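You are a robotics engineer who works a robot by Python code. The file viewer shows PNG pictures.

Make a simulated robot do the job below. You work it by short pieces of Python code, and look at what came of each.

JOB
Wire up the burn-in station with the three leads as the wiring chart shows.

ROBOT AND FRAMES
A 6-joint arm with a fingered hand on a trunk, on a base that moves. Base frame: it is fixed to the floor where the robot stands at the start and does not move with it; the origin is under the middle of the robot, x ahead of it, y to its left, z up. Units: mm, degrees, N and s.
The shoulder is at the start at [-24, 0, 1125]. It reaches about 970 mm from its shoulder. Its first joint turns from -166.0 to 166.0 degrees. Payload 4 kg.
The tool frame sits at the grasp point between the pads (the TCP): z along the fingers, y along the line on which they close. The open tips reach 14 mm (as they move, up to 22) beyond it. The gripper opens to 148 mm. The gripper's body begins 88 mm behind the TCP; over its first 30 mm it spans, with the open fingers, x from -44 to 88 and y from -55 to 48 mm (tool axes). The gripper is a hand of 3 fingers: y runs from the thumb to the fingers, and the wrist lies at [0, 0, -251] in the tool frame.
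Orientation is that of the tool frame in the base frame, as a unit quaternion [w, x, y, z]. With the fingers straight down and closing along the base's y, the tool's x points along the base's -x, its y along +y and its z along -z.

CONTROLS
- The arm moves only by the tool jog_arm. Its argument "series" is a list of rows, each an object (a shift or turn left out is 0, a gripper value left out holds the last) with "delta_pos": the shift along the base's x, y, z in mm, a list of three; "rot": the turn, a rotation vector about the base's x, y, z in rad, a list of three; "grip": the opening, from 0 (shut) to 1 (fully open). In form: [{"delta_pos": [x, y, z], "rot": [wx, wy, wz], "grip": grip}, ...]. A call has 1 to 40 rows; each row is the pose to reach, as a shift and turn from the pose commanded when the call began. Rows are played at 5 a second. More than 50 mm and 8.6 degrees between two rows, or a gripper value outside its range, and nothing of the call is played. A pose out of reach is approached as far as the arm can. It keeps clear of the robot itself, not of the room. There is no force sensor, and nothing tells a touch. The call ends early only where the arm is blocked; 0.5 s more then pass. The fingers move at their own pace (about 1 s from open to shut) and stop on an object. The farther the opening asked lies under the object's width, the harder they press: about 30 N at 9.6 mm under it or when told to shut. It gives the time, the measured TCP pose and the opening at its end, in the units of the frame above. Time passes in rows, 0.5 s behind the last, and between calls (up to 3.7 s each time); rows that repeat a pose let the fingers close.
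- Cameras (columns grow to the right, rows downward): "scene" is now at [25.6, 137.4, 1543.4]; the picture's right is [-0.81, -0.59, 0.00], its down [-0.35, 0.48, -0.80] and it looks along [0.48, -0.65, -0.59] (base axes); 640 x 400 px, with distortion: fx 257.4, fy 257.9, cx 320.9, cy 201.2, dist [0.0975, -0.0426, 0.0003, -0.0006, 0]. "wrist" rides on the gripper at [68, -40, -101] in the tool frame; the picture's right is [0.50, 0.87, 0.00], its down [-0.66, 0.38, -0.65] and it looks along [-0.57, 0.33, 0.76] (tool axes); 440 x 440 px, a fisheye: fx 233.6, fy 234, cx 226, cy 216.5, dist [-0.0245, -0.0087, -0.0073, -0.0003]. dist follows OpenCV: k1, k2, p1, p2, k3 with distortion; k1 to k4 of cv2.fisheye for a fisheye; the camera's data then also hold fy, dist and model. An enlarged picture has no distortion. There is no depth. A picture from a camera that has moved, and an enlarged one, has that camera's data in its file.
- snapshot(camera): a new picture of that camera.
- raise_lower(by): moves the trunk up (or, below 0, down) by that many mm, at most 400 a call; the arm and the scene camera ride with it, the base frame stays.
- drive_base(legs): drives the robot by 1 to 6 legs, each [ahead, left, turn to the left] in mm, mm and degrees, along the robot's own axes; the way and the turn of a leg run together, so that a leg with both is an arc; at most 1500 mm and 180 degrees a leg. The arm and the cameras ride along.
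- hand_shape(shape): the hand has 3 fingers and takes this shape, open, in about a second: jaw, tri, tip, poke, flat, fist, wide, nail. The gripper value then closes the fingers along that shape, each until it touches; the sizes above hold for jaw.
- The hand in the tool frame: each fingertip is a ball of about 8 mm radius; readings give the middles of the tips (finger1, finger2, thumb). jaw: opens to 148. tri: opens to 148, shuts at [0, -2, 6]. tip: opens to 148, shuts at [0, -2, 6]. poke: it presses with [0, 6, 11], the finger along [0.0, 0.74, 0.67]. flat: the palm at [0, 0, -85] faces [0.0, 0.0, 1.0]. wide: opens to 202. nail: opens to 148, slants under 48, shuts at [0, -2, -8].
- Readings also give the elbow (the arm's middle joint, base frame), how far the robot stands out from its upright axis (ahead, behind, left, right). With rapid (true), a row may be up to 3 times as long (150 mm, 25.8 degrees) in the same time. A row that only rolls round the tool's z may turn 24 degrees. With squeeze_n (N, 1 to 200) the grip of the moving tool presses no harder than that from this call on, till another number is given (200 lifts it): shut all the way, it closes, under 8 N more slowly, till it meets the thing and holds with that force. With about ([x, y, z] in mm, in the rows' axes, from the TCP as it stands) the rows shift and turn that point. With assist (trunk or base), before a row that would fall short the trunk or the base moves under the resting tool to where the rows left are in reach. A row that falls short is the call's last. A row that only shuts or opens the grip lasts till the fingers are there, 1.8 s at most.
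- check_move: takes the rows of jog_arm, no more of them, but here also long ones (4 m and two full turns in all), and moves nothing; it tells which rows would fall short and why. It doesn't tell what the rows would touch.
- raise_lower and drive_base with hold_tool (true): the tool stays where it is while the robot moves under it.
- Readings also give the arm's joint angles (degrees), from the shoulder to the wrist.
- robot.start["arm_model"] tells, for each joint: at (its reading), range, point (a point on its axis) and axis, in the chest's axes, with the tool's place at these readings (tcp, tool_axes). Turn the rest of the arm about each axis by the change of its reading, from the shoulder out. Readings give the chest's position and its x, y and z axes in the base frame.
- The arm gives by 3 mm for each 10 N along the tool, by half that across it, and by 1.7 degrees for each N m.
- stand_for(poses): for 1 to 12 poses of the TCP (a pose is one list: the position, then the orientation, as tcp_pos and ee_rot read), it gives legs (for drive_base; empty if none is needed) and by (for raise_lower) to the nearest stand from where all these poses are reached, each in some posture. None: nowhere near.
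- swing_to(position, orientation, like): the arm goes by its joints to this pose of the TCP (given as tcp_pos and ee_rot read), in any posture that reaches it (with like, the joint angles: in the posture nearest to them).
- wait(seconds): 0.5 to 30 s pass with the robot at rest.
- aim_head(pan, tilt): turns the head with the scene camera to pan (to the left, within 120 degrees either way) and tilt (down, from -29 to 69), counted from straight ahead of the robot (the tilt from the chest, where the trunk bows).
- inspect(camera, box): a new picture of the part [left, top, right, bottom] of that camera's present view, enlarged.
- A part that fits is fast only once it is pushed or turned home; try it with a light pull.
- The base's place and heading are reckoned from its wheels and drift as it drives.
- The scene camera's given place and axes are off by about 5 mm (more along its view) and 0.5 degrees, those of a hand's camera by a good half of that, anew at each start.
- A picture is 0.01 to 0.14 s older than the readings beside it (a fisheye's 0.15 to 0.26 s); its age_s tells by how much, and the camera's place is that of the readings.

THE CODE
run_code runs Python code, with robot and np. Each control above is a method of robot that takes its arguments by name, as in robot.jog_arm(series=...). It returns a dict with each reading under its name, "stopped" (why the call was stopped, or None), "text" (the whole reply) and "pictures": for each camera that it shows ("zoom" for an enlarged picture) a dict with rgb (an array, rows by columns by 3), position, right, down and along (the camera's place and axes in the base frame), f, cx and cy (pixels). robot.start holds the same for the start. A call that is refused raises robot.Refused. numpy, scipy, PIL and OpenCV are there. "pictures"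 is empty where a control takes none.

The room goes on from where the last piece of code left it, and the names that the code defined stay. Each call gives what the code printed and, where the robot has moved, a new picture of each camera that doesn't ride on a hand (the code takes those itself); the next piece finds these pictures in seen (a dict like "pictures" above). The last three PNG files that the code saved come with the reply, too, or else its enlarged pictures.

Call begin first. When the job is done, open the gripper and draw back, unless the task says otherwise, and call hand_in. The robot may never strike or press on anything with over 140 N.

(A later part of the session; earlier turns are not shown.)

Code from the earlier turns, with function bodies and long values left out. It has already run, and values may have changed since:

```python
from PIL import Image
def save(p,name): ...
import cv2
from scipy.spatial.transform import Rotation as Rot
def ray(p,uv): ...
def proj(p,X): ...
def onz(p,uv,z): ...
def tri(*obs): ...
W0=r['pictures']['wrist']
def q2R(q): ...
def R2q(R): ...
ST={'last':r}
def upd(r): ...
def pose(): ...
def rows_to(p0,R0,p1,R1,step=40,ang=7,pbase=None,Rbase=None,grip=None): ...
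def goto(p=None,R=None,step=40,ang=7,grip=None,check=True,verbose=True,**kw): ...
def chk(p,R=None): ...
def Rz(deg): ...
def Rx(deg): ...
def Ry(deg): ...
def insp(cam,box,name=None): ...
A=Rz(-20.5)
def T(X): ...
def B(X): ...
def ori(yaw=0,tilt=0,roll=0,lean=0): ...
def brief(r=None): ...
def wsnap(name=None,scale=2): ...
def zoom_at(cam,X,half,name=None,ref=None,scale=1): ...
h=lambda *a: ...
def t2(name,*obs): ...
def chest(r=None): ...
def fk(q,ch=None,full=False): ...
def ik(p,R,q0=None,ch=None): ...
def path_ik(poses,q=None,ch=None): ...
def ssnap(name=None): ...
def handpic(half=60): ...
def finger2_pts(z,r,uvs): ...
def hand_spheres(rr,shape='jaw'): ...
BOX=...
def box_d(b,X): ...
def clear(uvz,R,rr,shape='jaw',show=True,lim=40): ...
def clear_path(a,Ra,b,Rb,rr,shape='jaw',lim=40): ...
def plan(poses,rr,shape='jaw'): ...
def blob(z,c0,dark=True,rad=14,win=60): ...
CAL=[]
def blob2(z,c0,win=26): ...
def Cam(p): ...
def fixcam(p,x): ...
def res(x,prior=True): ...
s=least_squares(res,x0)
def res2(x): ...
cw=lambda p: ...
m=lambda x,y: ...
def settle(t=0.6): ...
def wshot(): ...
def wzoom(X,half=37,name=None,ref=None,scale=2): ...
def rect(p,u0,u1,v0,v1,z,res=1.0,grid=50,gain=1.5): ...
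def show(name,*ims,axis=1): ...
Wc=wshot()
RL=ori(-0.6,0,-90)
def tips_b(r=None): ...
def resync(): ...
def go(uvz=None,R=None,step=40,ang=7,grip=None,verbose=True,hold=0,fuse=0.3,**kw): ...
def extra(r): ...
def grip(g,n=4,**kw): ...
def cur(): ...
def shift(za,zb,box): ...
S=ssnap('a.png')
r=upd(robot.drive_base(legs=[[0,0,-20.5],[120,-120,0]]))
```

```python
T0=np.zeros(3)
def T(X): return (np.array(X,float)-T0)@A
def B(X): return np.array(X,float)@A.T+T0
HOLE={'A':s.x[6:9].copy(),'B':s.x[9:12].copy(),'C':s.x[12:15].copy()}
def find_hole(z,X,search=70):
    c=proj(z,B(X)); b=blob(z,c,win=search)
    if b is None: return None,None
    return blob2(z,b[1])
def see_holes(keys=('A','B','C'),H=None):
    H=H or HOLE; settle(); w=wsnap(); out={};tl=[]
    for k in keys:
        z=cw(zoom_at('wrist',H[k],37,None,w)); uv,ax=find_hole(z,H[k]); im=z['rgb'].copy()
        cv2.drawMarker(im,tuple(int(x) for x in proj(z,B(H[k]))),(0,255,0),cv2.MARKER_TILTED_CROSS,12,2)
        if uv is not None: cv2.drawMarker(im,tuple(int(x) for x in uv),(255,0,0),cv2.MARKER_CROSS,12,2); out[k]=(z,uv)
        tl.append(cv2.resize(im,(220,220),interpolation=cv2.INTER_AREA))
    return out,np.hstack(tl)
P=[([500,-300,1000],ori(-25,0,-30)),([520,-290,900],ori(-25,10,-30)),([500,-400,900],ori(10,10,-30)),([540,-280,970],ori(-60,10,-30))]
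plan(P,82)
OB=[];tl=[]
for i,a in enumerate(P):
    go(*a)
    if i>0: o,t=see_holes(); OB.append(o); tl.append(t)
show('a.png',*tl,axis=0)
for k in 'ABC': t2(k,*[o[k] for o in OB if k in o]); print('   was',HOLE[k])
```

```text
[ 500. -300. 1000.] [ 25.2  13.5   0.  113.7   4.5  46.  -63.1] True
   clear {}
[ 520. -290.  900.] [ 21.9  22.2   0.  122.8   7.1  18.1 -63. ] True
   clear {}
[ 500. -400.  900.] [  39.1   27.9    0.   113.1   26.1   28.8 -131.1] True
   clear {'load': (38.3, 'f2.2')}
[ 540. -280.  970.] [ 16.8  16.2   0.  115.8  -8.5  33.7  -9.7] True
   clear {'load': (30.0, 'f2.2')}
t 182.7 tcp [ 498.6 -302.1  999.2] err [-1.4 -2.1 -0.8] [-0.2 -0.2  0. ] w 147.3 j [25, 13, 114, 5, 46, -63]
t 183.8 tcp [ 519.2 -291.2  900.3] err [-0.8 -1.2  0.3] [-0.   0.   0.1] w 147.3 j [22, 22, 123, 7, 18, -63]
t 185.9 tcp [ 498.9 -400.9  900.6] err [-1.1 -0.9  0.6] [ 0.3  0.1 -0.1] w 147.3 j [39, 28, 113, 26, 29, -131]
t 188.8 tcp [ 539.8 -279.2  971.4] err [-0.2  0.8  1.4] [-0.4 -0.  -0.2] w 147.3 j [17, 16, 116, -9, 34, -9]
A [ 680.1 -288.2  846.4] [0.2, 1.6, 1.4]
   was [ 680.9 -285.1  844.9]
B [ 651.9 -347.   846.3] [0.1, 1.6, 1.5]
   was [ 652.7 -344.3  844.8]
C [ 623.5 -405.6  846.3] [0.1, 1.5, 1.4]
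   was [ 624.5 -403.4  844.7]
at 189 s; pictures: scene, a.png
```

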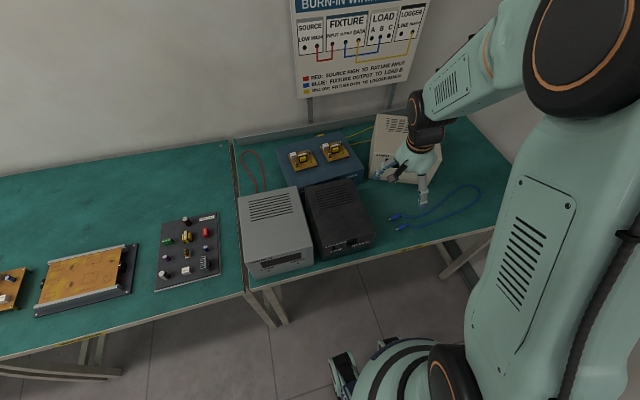

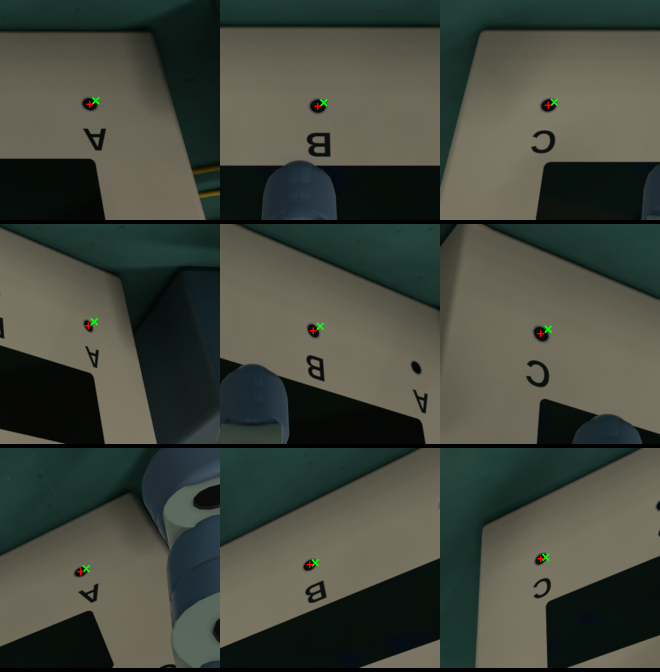

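```python
dd=np.mean([tri(*[o[k] for o in OB])[0]-B(HOLE[k]) for k in 'ABC'],0); dd[2]=0; T0=T0+dd
def head(psi,tilt=0,back='th',lean=0):
    return ori(psi,tilt,{'th':-90,'f1':30,'f2':150}[back],lean)
print(head(0,0,'f1').T@A)
P=[([520,-272,930],head(100)),([520,-272,850],head(100))]
plan(P,30)
go(*P[0],grip=0.3); go(*P[1])
settle(); w=wsnap('c.png'); Zp1=wzoom([518,-272,807],37,'a.png',w)
go([520,-272,870],head(10)); settle(); w=wsnap(); Zp2=wzoom([518,-272,807],37,'b.png',w)
```

```text
[[-0.9 -0.5  0. ]
 [-0.5  0.9  0. ]
 [ 0.   0.  -1. ]]
[ 520. -272.  930.] [  20.6   21.6    0.   114.8    4.5   36.5 -124. ] True
   clear {}
[ 520. -272.  850.] [  20.2   31.5    0.   115.3    5.9   26.1 -125.3] True
   clear {'table': (34.7, 'f1.2')}
t 192.8 tcp [ 520.  -272.9  928.3] err [ 0.  -0.9 -1.7] [ 0.3 -0.2 -0.1] w 43.7 j [21, 22, 115, 5, 36, -124]
t 193.6 tcp [ 517.9 -273.6  846.8] err [-2.1 -1.6 -3.2] [-0.4  0.1 -0.1] w 43.7 j [20, 32, 116, 5, 26, -125]
t 197.2 tcp [ 520.9 -271.3  871.6] err [0.9 0.7 1.6] [ 0.4 -0.2  0.1] w 43.7 j [20, 29, 116, 6, 29, -36]
at 198 s; pictures: scene, c.png, a.png, b.png
```

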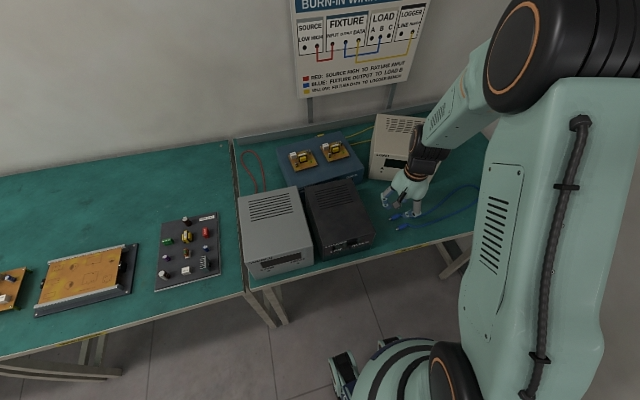

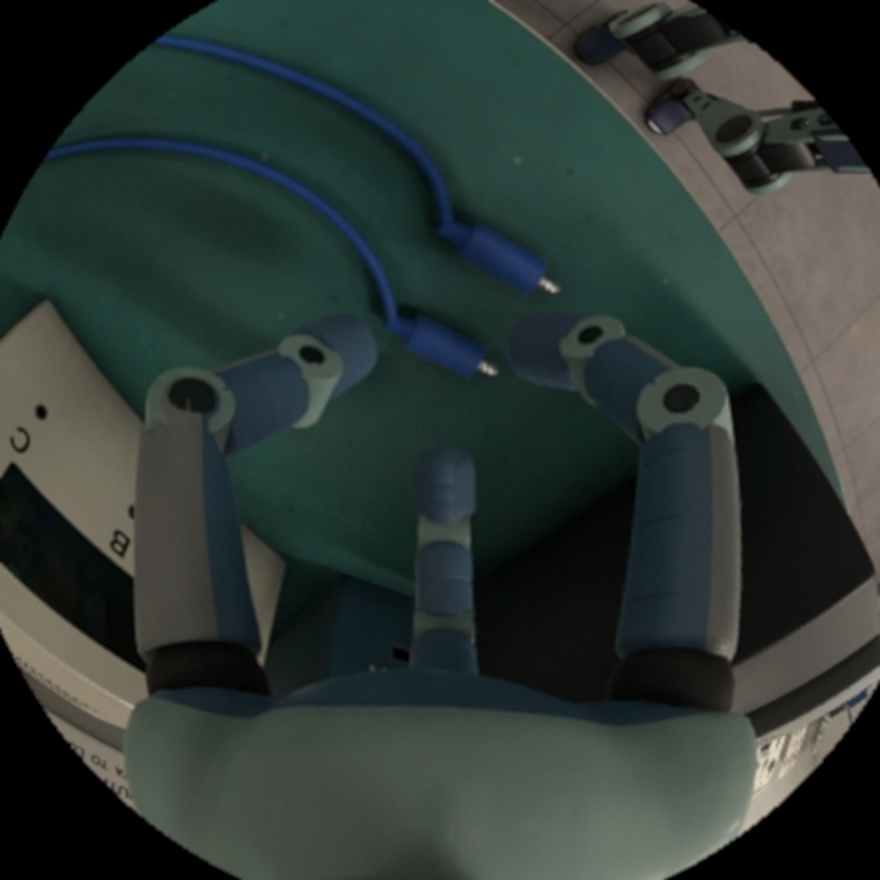

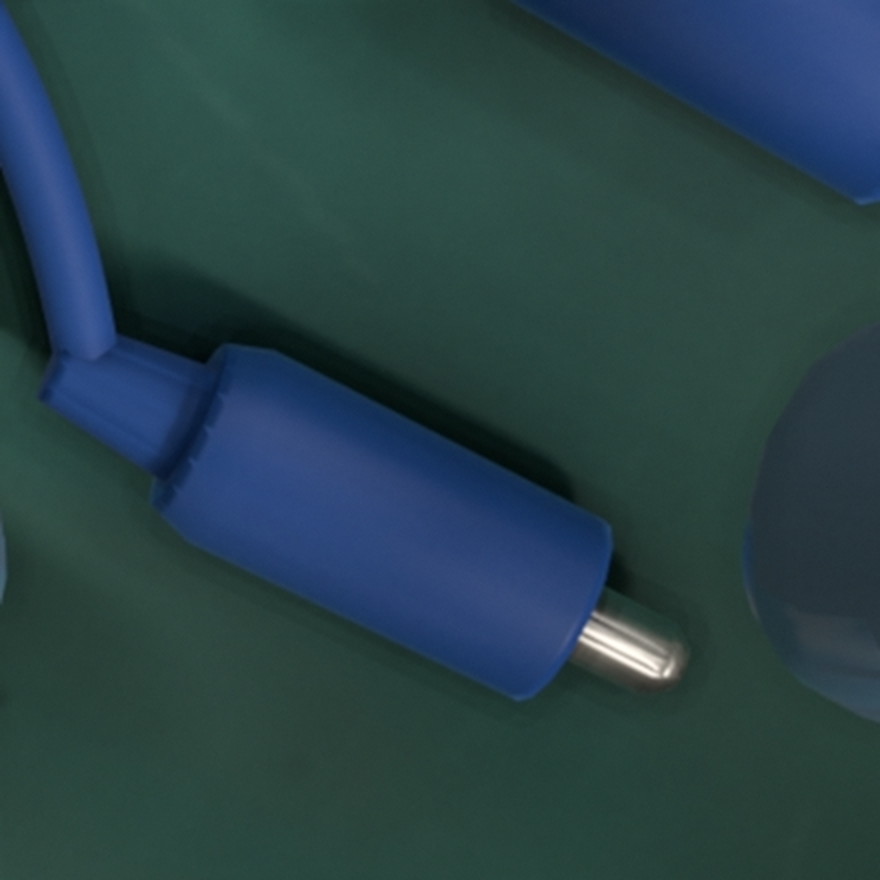

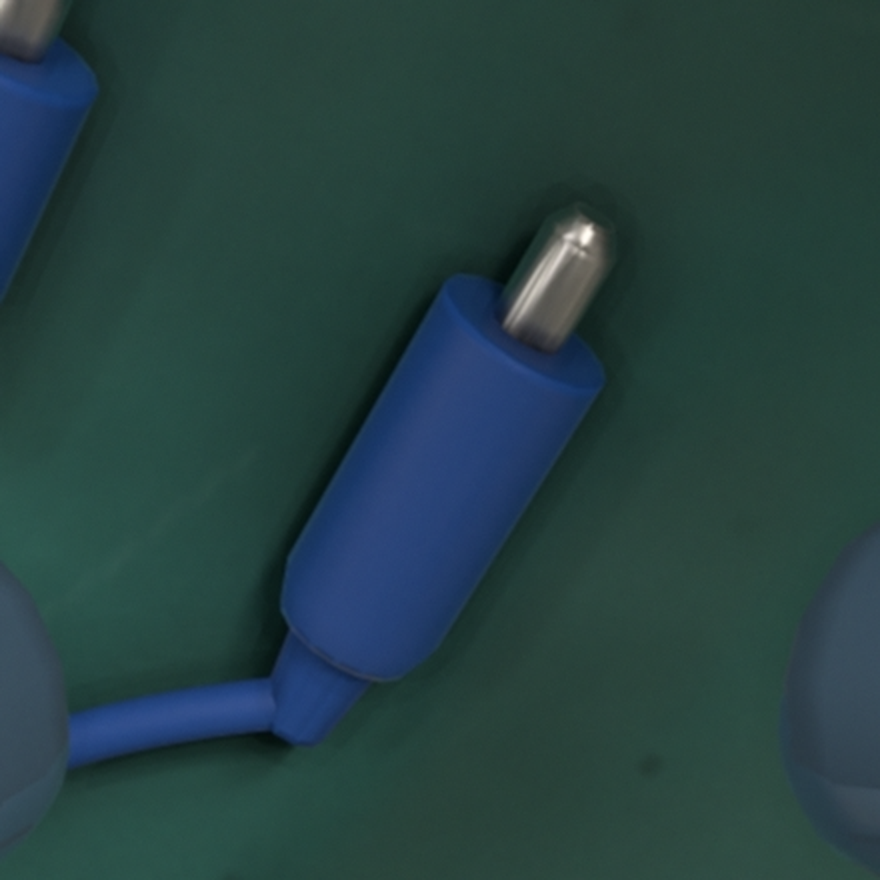

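```python
def hh(L): return (np.array(L,float)+0.5)/2-0.5
a1=hh([(611,523),(523,701),(272,351),(181,539),(689,664),(50,378),(232,345),(152,495)])
a2=hh([(452,275),(605,380),(289,560),(435,648),(587,205),(297,742),(281,603),(395,679)])
for z in (806.0,807.0):
  for Z,a in ((Zp1,a1),(Zp2,a2)):
    P=T(onz(Z,a,z)); sh=(P[0]+P[1])/2; re=(P[2]+P[3])/2; d=(sh-re)/np.linalg.norm(sh-re)
    print(z,'shoulder',sh,'psi',np.degrees(np.arctan2(d[1],d[0])).round(1),'along',((P-sh)@d).round(1),'lat',((P-sh)@np.array([-d[1],d[0],0])).round(1))
t2('sh',(Zp1,(a1[0]+a1[1])/2),(Zp2,(a2[0]+a2[1])/2)); t2('re',(Zp1,(a1[2]+a1[3])/2),(Zp2,(a2[2]+a2[3])/2))
for i in range(4):
    r=settle(0.5); print(T(r['tcp_pos'])-cur())
```

```text
806.0 shoulder [ 519.4 -256.5  806. ] psi 100.3 along [ -1.    1.  -25.7 -24.8   9.3 -36.9 -28.  -27.9] lat [ 7.3 -7.3  7.4 -7.4  0.7 -1.   6.5 -5.4]
806.0 shoulder [ 518. -258.  806.] psi 99.9 along [  0.6  -0.6 -24.2 -25.3   9.3 -37.9 -27.7 -29.1] lat [ 6.6 -6.6  6.6 -6.6  1.  -1.2  5.5 -5.2]
807.0 shoulder [ 519. -257.  807.] psi 100.3 along [ -1.    1.  -25.5 -24.7   9.2 -36.7 -27.8 -27.7] lat [ 7.3 -7.3  7.3 -7.3  0.7 -1.   6.5 -5.3]
807.0 shoulder [ 517.7 -257.7  807. ] psi 99.9 along [  0.6  -0.6 -24.1 -25.1   9.3 -37.7 -27.5 -29. ] lat [ 6.6 -6.6  6.5 -6.5  1.  -1.2  5.4 -5.2]
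sh [ 517.8 -257.5  808.1] [0.5, 0.5]
re [ 522.3 -281.8  807.7] [0.6, 0.6]
[0.5 0.6 1. ]
[0.5 0.6 1. ]
[0.5 0.6 1. ]
[0.6 0.6 1. ]
at 200 s; pictures: scene
```

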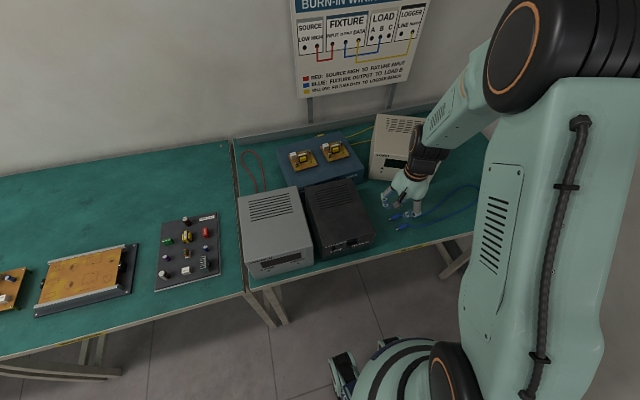

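```python
def hv(psi): return np.array([np.cos(np.radians(psi)),np.sin(np.radians(psi)),0])
sh=np.array([518.3,-257.5,807]); psi=100.1
tcp=sh-hv(psi)*(22.5+8.3)
go([tcp[0],tcp[1],850],head(psi),grip=0.21,hold=2)
go([tcp[0],tcp[1],824],head(psi),step=8,hold=2)
def to_tool(X,r=None):
    r=r or ST['last']; return (B(X)-np.array(r['tcp_pos']))@q2R(r['ee_rot'])
# camera pose in the tool frame (calibrated)
def cam_tool_avg():
    ps=[];Rs=[]
    for c in CAL[::3]:
        q=cw(c['z']);R=q2R(c['r']['ee_rot']); ps.append(R.T@(q['position']-np.array(c['r']['tcp_pos']))); Rs.append(R.T@Cam(q))
    return np.mean(ps,0),Rot.from_matrix(Rs).mean().as_matrix()
CP,CR=cam_tool_avg(); print(CP,CR.round(3).tolist())
def intool(p):
    q=dict(p); q['position']=CP; q['right'],q['down'],q['along']=CR.T; return q
def hzoom(Xt,half=40,name=None,scale=2):
    c=proj(intool(W0),Xt); p=insp('wrist',[round(c[0]-half),round(c[1]-half),round(c[0]+half),round(c[1]+half)])
    if name: Image.fromarray(p['rgb']).resize((440*scale,440*scale),Image.LANCZOS).save(name)
    return cw(p)
settle(); Z=hzoom([0,10,10],55,'a.png')
im=np.array(Image.open('a.png'))
for t in ST['last']['fingertips']:
    c=proj(intool(Z),t); rad=9.3*Z['f']/((np.array(t)-CP)@CR[:,2]); cv2.circle(im,(int(c[0]*2),int(c[1]*2)),int(rad*2),(255,255,0),1)
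for k in (9.3,0,-22.5,-37.5):
    c=proj(Z,B(sh+hv(psi)*k)); cv2.drawMarker(im,(int(c[0]*2),int(c[1]*2)),(255,0,0),cv2.MARKER_CROSS,14,1)
Image.fromarray(im).save('a.png')
```

```text
t 202.9 tcp [ 525.  -288.2  849.8] err [ 1.3 -0.4 -0.2] [ 0.1 -0.2 -0.2] w 30.7 j [22, 32, 114, 7, 27, -128]
t 204.2 tcp [ 524.  -287.7  824.1] err [0.3 0.1 0.1] [ 0.1 -0.1 -0.3] w 30.7 j [22, 36, 113, 7, 24, -128]
[  72.6  -39.1 -105.3] [[0.495, -0.657, -0.568], [0.869, 0.373, 0.326], [-0.003, -0.655, 0.755]]
at 205 s; pictures: scene, a.png
```

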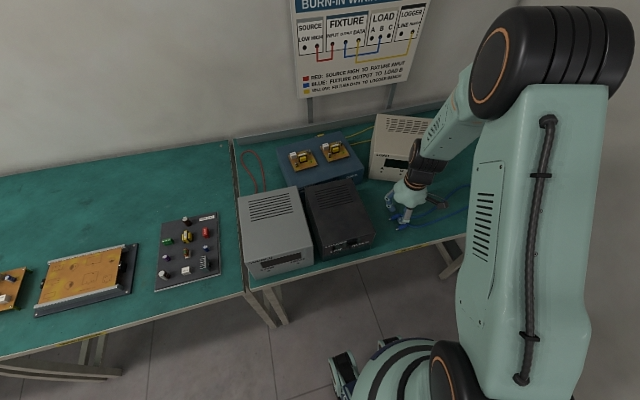

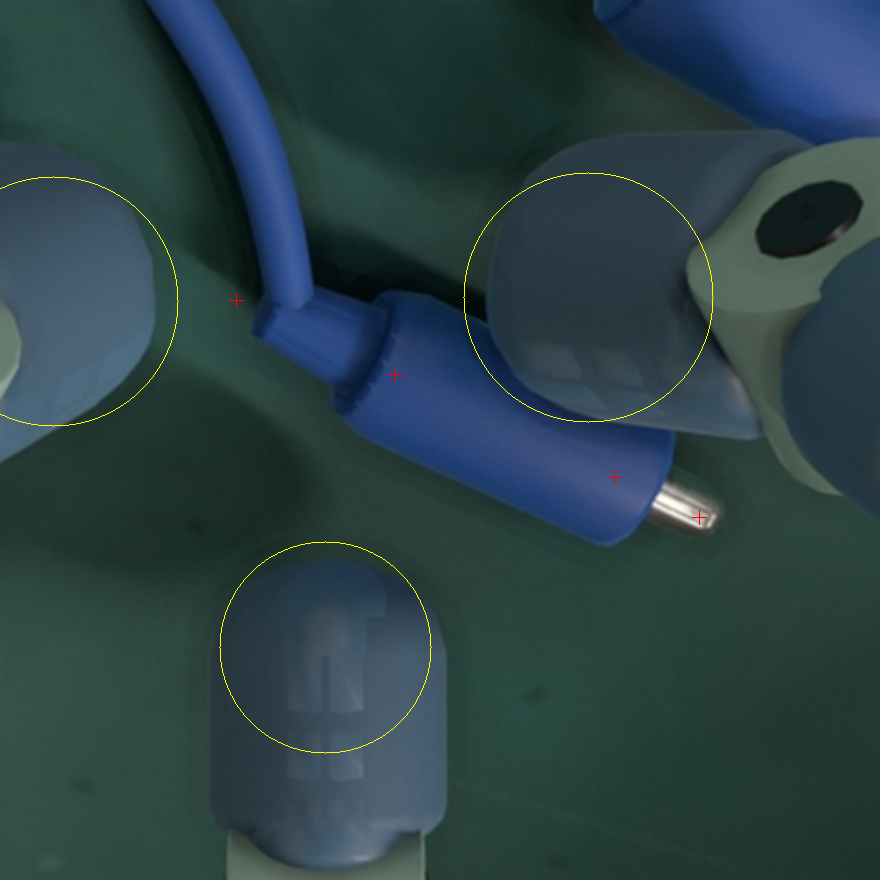

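```python
def tz(Z,uv,zt): return onz(intool(Z),uv,zt)
zt=824-807
P=tz(Z,hh([(676,432),(606,545),(360,434),(432,297),(724,518),(258,320)]),zt); print(P)
print('world',T(onz(Z,hh([(606,545),(360,434),(432,297),(724,518)]),807)))
print(T(Z['position']),T(np.array(ST['last']['tcp_pos'])+q2R(ST['last']['ee_rot'])@CP))
```

```text
[[ 7.6 29.9 17. ]
 [-5.8 32.  17. ]
 [-6.   6.4 17. ]
 [ 8.9  4.6 17. ]
 [ 2.  39.4 17. ]
 [-0.  -6.6 17. ]]
world [[ 524.4 -252.6  807. ]
 [ 528.9 -278.   807. ]
 [ 514.5 -282.3  807. ]
 [ 515.3 -246.6  807. ]]
[ 458.4 -336.8  930.1] [ 458.8 -338.9  929.3]
at 205 s; pictures: none, as the robot has not moved
```

```python
c=cur()+ (A.T@ST['cR'])@np.array([0.7,0,0])
go([c[0],c[1],818],step=3,fuse=0,hold=1)
r=go([c[0],c[1],815],step=3,fuse=0,hold=1); print(r['fingertips'])
r=go([c[0],c[1],813.5],step=3,fuse=0,hold=1); print(r['fingertips'])
settle(); Z1_=hzoom([0,10,10],55)
r=grip(0.15,3); r=grip(0.11,3); r=grip(0.08,4)
settle(); Z2_=hzoom([0,10,10],55)
show('a.png',cv2.resize(Z1_['rgb'],(660,660),interpolation=cv2.INTER_CUBIC),cv2.resize(Z2_['rgb'],(660,660),interpolation=cv2.INTER_CUBIC))
```

```text
t 205.7 tcp [ 523.7 -287.5  819.3] err [0.6 0.4 1.3] [ 0.  -0.2 -0.2] w 30.7 j [22, 36, 113, 8, 23, -128]
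t 206.6 tcp [ 524.1 -287.6  814.9] err [ 1.   0.3 -0.1] [ 0.  -0.2 -0.2] w 30.7 j [22, 37, 113, 8, 23, -128]
[[19.8, 11.2, 7.0], [-20.8, 11.4, 6.5], [0.1, -23.3, 6.5]]
t 207.2 tcp [ 524.2 -287.   814.6] err [1.1 0.9 1.1] [-0.  -0.1 -0.2] w 31.1 j [22, 37, 113, 8, 23, -128]
[[20.0, 12.9, 5.4], [-20.8, 11.4, 6.5], [0.1, -23.3, 6.5]]
w 21.2 [[15.1, 8.9, 4.4], [-14.9, 8.0, 5.1], [0.4, -17.7, 4.7]] tcp [ 523.6 -288.1  815. ]
w 16.5 [[12.2, 5.5, 4.0], [-12.2, 5.9, 4.0], [-0.2, -13.5, 4.6]] tcp [ 523.6 -288.   814.9]
w 13.9 [[12.0, 6.5, 4.6], [-11.4, 4.8, 5.2], [0.2, -11.7, 5.1]] tcp [ 523.5 -288.   815.3]
at 213 s; pictures: scene, a.png
```

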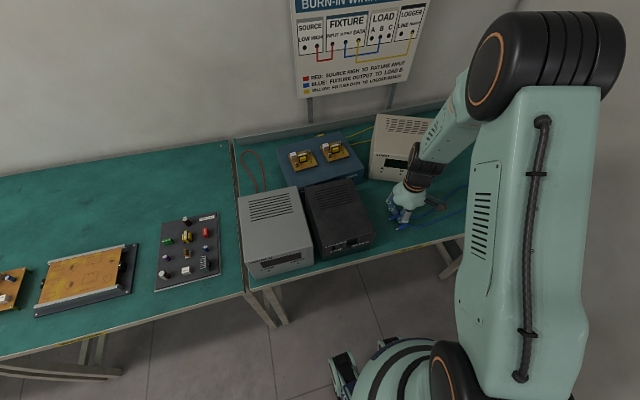

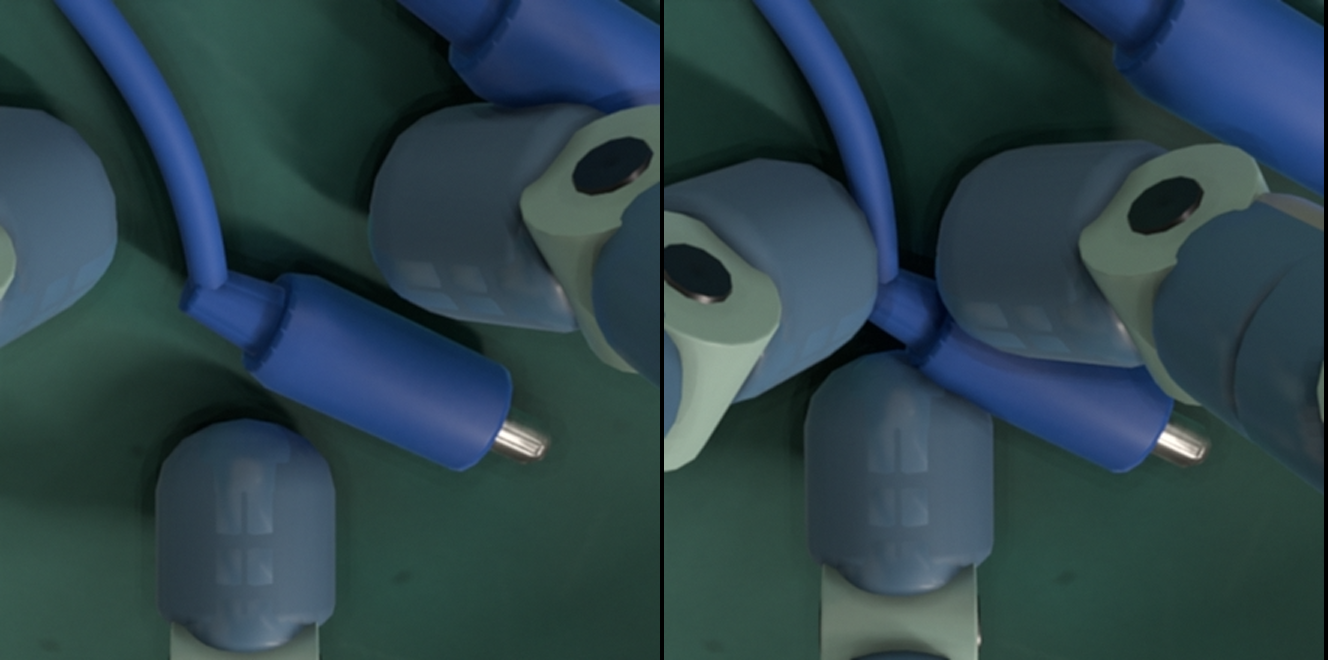

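```python
c=cur()
go([c[0],c[1],822],step=3,fuse=0,hold=1)
settle(); Z1_=hzoom([0,10,10],55)
r=go([c[0],c[1],850],step=8,hold=1); print(r['fingertips'])
settle(); Z2_=hzoom([0,10,10],55)
def up(Z,s=660): return cv2.resize(Z['rgb'],(s,int(s*Z['rgb'].shape[0]/Z['rgb'].shape[1])),interpolation=cv2.INTER_CUBIC)
show('a.png',up(Z1_),up(Z2_))
Zs=zoom_at('scene',cur(),30,'b.png',None,2)
```

```text
t 214.0 tcp [ 523.  -288.6  822.9] err [-0.1 -0.7  0.9] [-0.  -0.1 -0.2] w 11.2 j [22, 36, 113, 7, 24, -128]
t 215.8 tcp [ 523.6 -288.6  850.8] err [ 0.5 -0.7  0.8] [ 0.  -0.2 -0.2] w 12.8 j [22, 32, 114, 7, 27, -128]
[[11.8, 6.8, 5.6], [-11.7, 7.3, 6.2], [-0.1, -14.0, 6.2]]
at 216 s; pictures: scene, a.png, b.png
```

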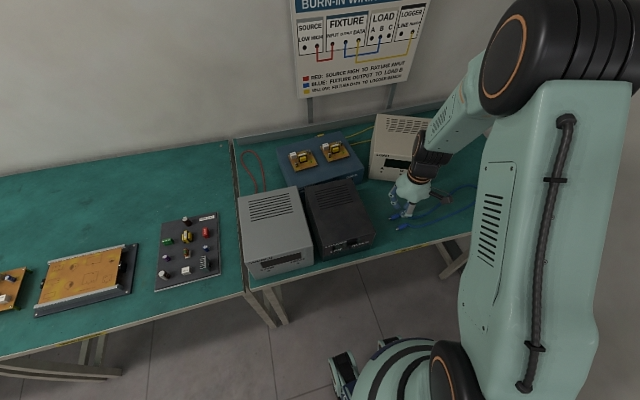

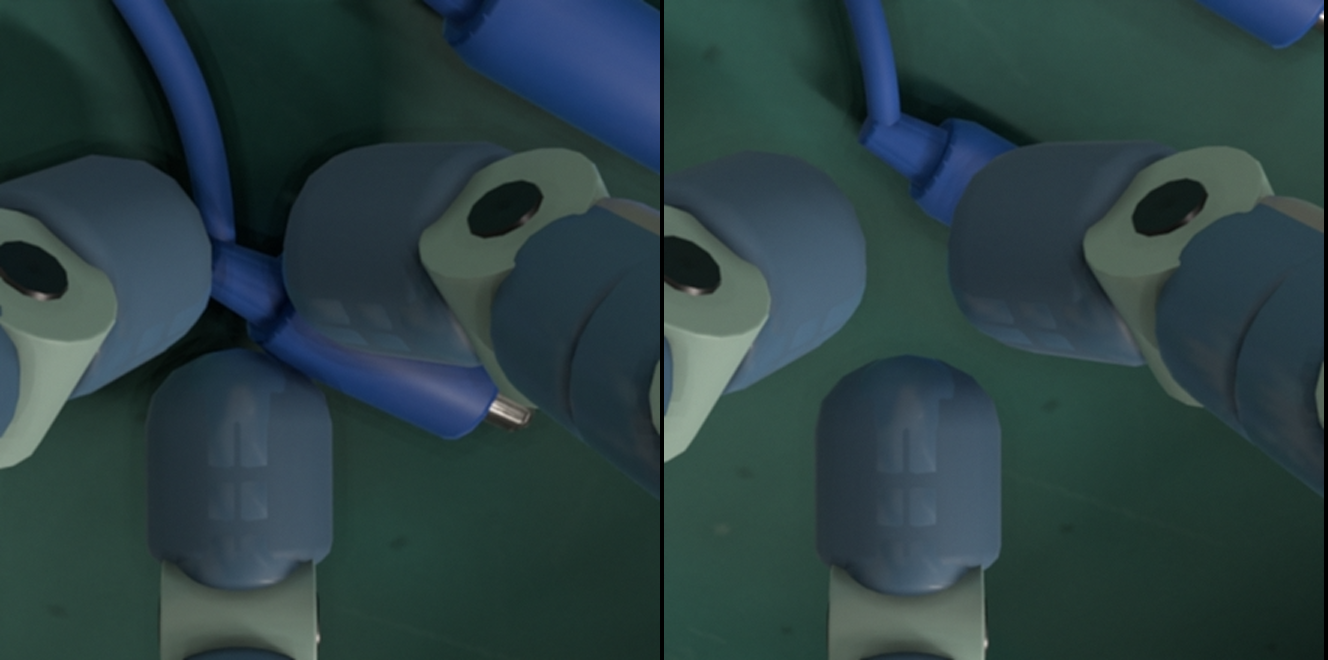

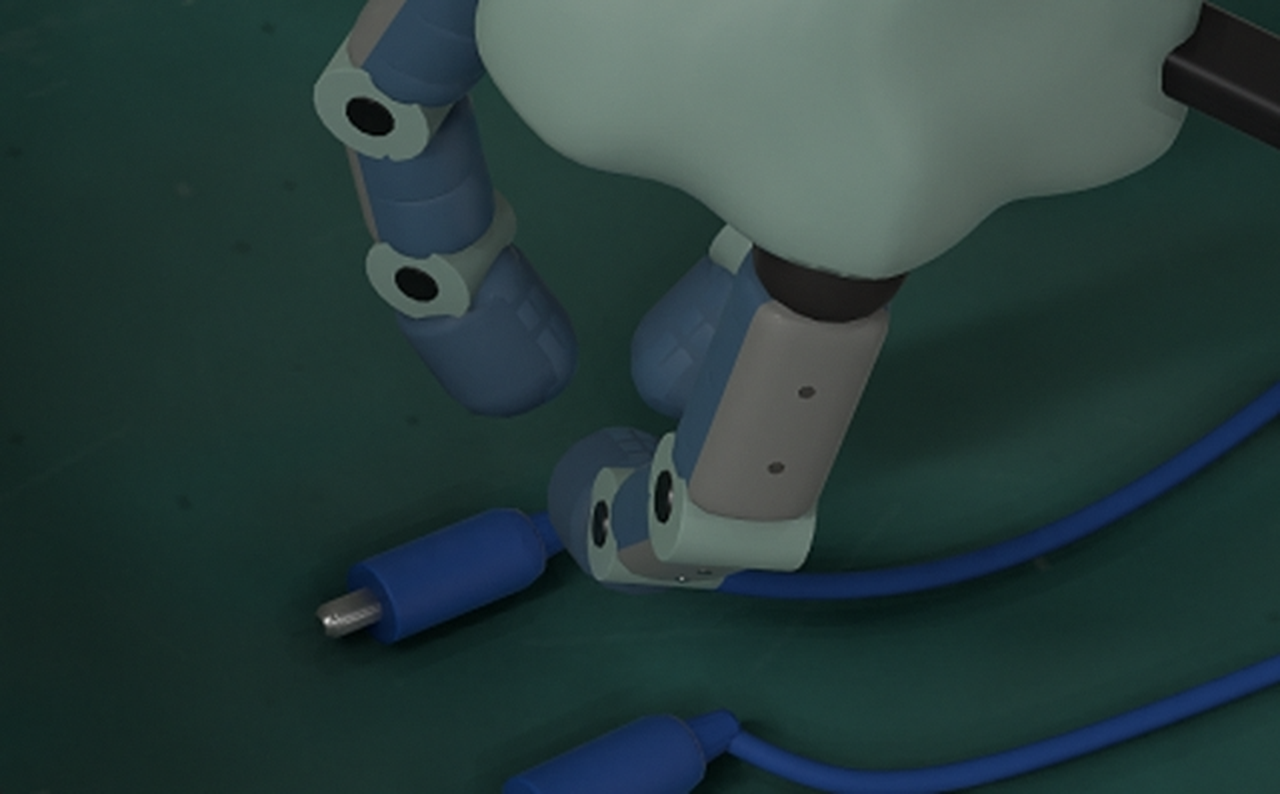

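```python
grip(0.21,3)
c=cur()+hv(psi)*7
go([c[0],c[1],824],step=8,hold=1)
go([c[0],c[1],815.5],step=3,fuse=0,hold=1)
settle(); ims=[up(hzoom([0,10,10],55),440)]
for g in (0.15,0.11,0.08,0.05,0.02):
    r=grip(g,4); settle(); ims.append(up(hzoom([0,10,10],55),440))
Image.fromarray(np.vstack([np.hstack(ims[:3]),np.hstack(ims[3:])])).save('a.png')
```

```text
w 31.9 [[19.9, 11.3, 5.9], [-19.6, 12.2, 5.5], [0.0, -23.7, 6.7]] tcp [ 523.7 -288.7  850.9]
t 218.8 tcp [ 523.1 -280.4  824.4] err [1.  0.8 0.4] [-0.  -0.  -0.1] w 31.9 j [21, 35, 114, 7, 24, -127]
t 219.6 tcp [ 521.9 -281.5  815.9] err [-0.1 -0.2  0.4] [ 0.1  0.  -0.1] w 31.9 j [21, 36, 114, 8, 23, -128]
w 23.3 [[16.4, 8.8, 4.9], [-15.3, 9.8, 4.4], [-0.7, -20.0, 5.3]] tcp [ 521.7 -281.6  816. ]
w 16.1 [[11.0, 6.7, 4.6], [-11.1, 5.9, 4.9], [-0.7, -12.4, 4.7]] tcp [ 521.9 -280.7  818.2]
w 11.5 [[11.1, 5.3, 4.7], [-11.6, 6.2, 4.7], [0.4, -12.4, 5.5]] tcp [ 521.9 -280.8  818.5]
w 10.0 [[11.2, 5.7, 4.7], [-10.8, 6.3, 4.7], [0.0, -12.2, 5.9]] tcp [ 522.  -281.   818.6]
w 10.0 [[11.2, 5.7, 4.7], [-10.8, 6.3, 4.7], [0.0, -12.2, 5.9]] tcp [ 522.  -281.   818.7]
at 229 s; pictures: scene, a.png
```

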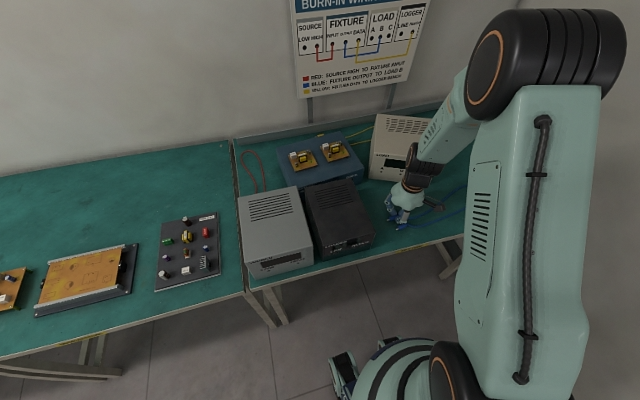

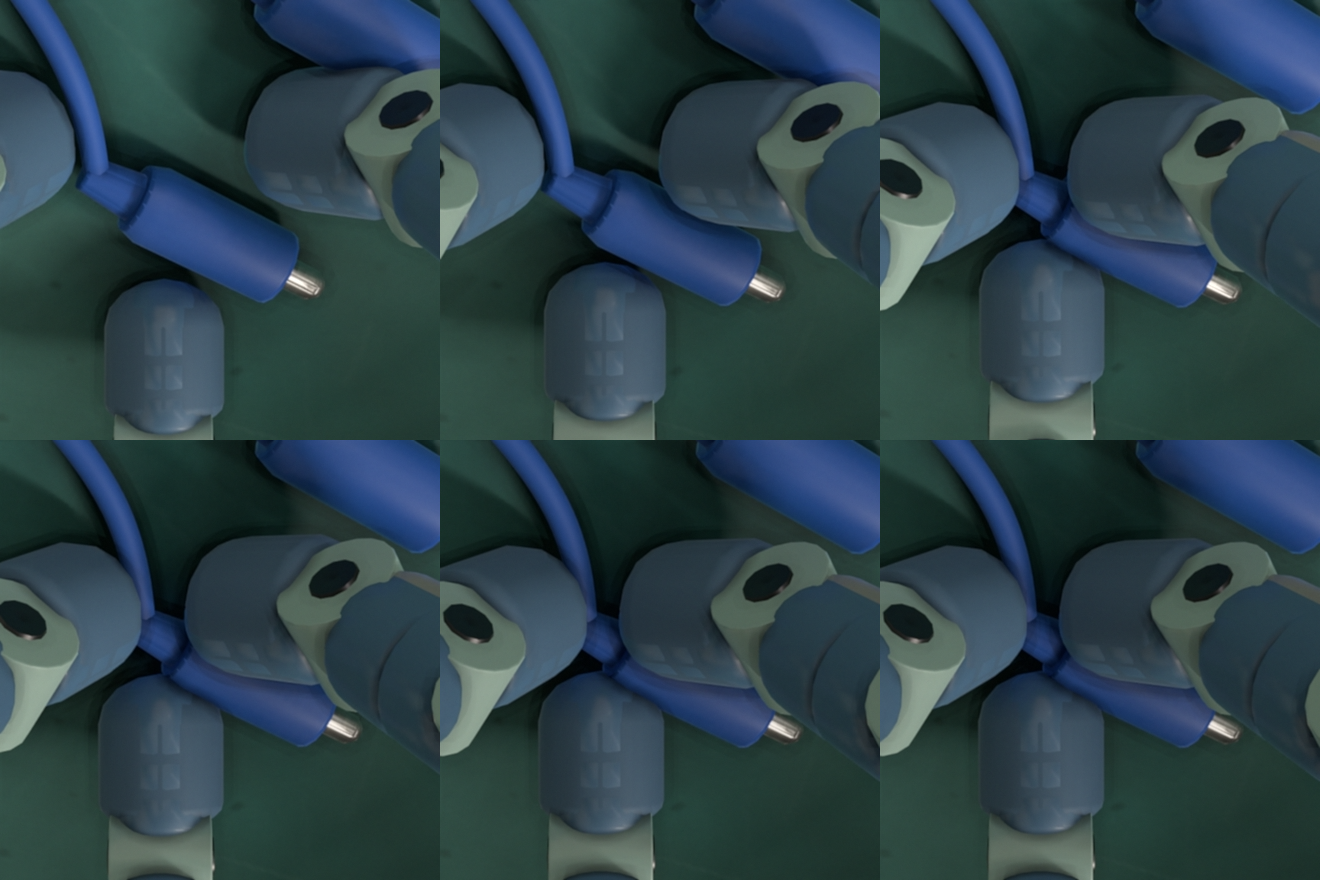

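```python
c=cur()
r=go([c[0],c[1],821],step=3,fuse=0,hold=1); print(r['fingertips'])
settle(); Z1_=hzoom([0,10,10],55)
r=go([c[0],c[1],830],step=3,fuse=0,hold=1); print(r['fingertips'])
settle(); Z2_=hzoom([0,10,10],55)
show('a.png',up(Z1_),up(Z2_))
Zs=zoom_at('scene',cur(),30,'b.png',None,2)
```

```text
t 230.5 tcp [ 521.3 -280.8  821. ] err [-0.7  0.5  0. ] [ 0.  -0.1 -0.1] w 8.5 j [21, 36, 114, 7, 23, -127]
[[10.2, 4.4, 4.3], [-9.7, 4.1, 4.9], [-0.2, -5.6, 2.7]]
t 232.1 tcp [ 522.4 -280.9  831. ] err [0.4 0.4 1. ] [-0.  -0.  -0.1] w 8.4 j [21, 34, 114, 7, 24, -127]
[[9.9, 2.6, 5.4], [-9.7, 2.8, 5.0], [-0.2, -5.6, 2.7]]
at 233 s; pictures: scene, a.png, b.png
```

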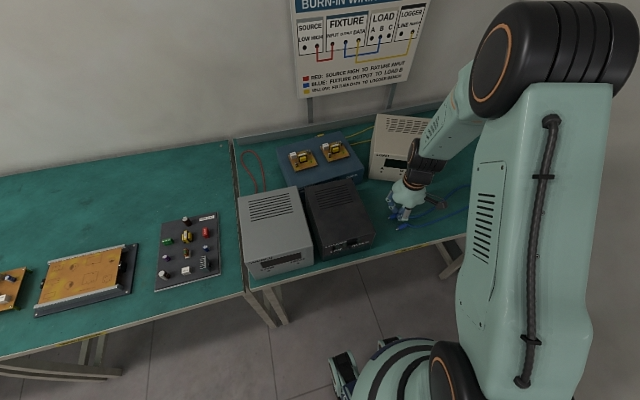

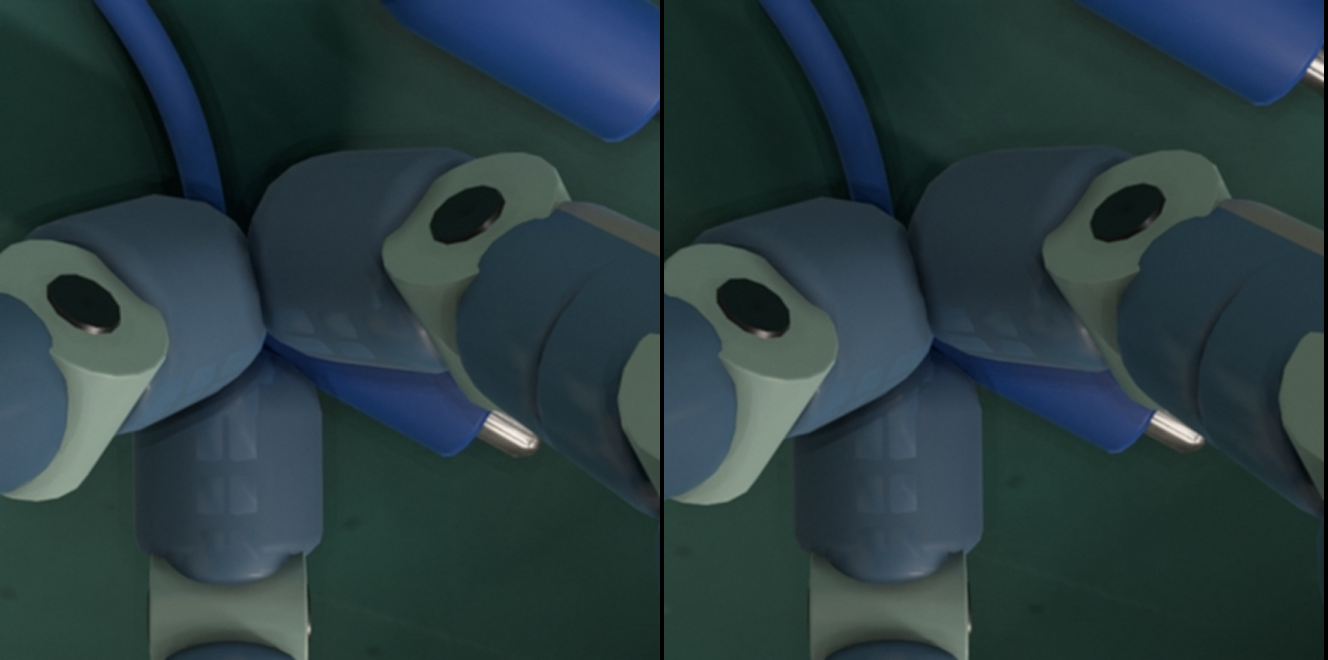

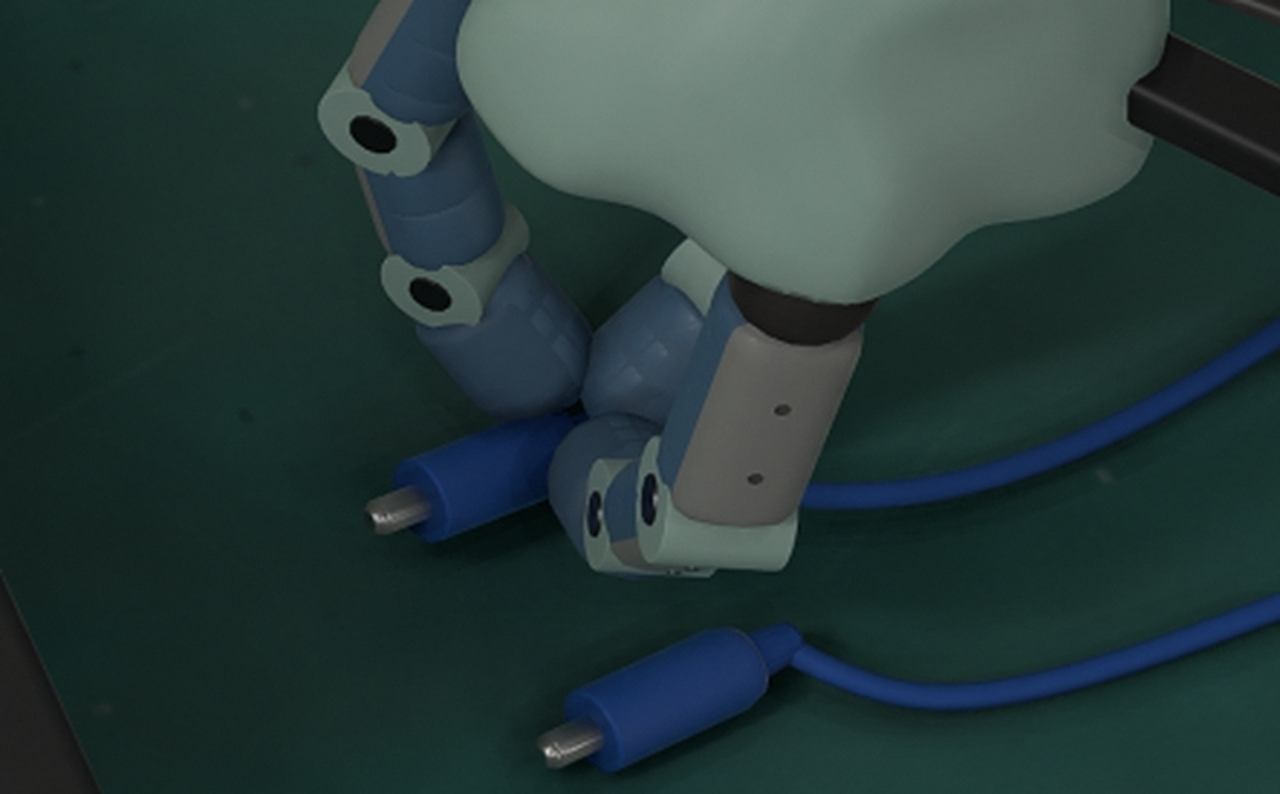

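```python
c=cur()
go([c[0],c[1],821.5],step=3,fuse=0,hold=1)
grip(0.25,4)
go([c[0],c[1],850],step=10,hold=1)
upd(robot.hand_shape(shape='nail'))
r=grip(0.2,5)
settle(); w=wsnap(); Zp1=wzoom([518,-268,807],37,'a.png',w)
```

```text
t 233.7 tcp [ 520.8 -281.6  821.6] err [-1.2 -0.3  0.1] [ 0.  -0.1 -0.1] w 8.4 j [21, 36, 114, 7, 23, -128]
w 38.1 [[23.0, 13.3, 5.8], [-22.6, 13.6, 6.5], [0.3, -27.2, 6.5]] tcp [ 520.6 -281.5  821.7]
t 236.3 tcp [ 521.7 -281.3  849.9] err [-0.3 -0.1 -0.1] [ 0.  -0.1 -0.1] w 38.1 j [21, 32, 115, 7, 26, -127]
w 29.3 [[20.3, 10.7, -8.1], [-20.1, 10.2, -7.3], [-0.6, -23.0, -7.5]] tcp [ 521.4 -281.4  850. ]
at 241 s; pictures: scene, a.png
```

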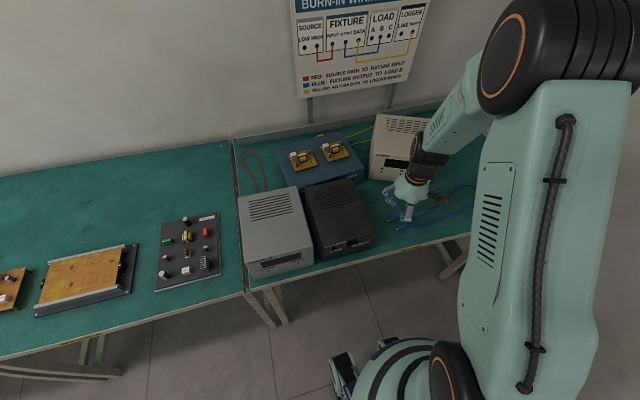

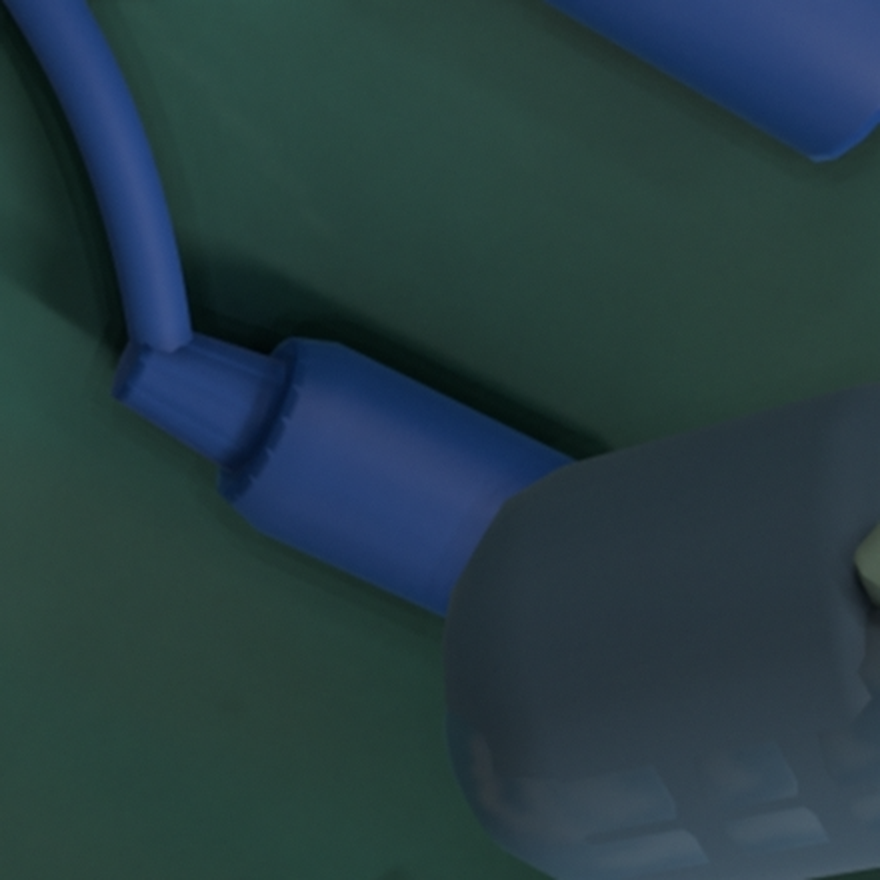

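```python
ZT=801.5; BOX['table']['top']=ZT; ZP=ZT+6.5
P=T(onz(Zp1,hh([(340,345),(262,528),(570,460),(445,614)]),ZP)); re=(P[0]+P[1])/2; d=(P[2]-P[0])/np.linalg.norm(P[2]-P[0])+(P[3]-P[1])/np.linalg.norm(P[3]-P[1]); psi=np.degrees(np.arctan2(d[1],d[0]))
sh=re+hv(psi)*25; print(sh,psi)
c=sh-hv(psi)*(18+7)
go([c[0],c[1],812],head(psi),step=8,hold=1)
for z in (806,803,801,799):
    r=go([c[0],c[1],z],step=3,fuse=0,hold=1); print(r['fingertips'])
settle(); Z1_=hzoom([0,10,-4],55,'a.png')
Zs=zoom_at('scene',cur(),30,'b.png',None,2)
```

```text
[ 514.6 -249.4  808. ] 100.8576090060078
t 242.5 tcp [ 519.1 -274.4  812.8] err [-0.2 -0.5  0.8] [-0.3  0.5  0. ] w 29.3 j [20, 36, 114, 6, 22, -126]
t 243.3 tcp [ 518.9 -273.1  806.9] err [-0.3  0.8  0.9] [-0.2  0.4  0. ] w 29.4 j [20, 37, 114, 6, 22, -126]
[[20.3, 10.7, -8.1], [-20.1, 10.2, -7.3], [-0.6, -23.0, -7.5]]
t 244.1 tcp [ 518.9 -274.8  803.6] err [-0.3 -0.9  0.6] [-0.1  0.5  0. ] w 29.5 j [20, 38, 114, 6, 21, -126]
[[19.2, 11.6, -8.4], [-20.1, 10.2, -7.3], [-0.6, -23.0, -7.5]]
t 244.7 tcp [ 518.4 -274.4  801.1] err [-0.9 -0.4  0.1] [-0.2  0.4  0. ] w 29.1 j [20, 38, 114, 6, 21, -126]
[[19.8, 11.2, -7.8], [-20.1, 10.2, -7.3], [-0.6, -23.0, -7.5]]
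t 245.3 tcp [ 519.1 -271.7  800.4] err [-0.2  2.2  1.4] [-0.2  0.5 -0.1] w 29.2 j [20, 38, 114, 6, 21, -126]
[[19.6, 11.5, -8.2], [-20.1, 10.2, -7.3], [-0.6, -23.0, -7.5]]
at 246 s; pictures: scene, a.png, b.png
```

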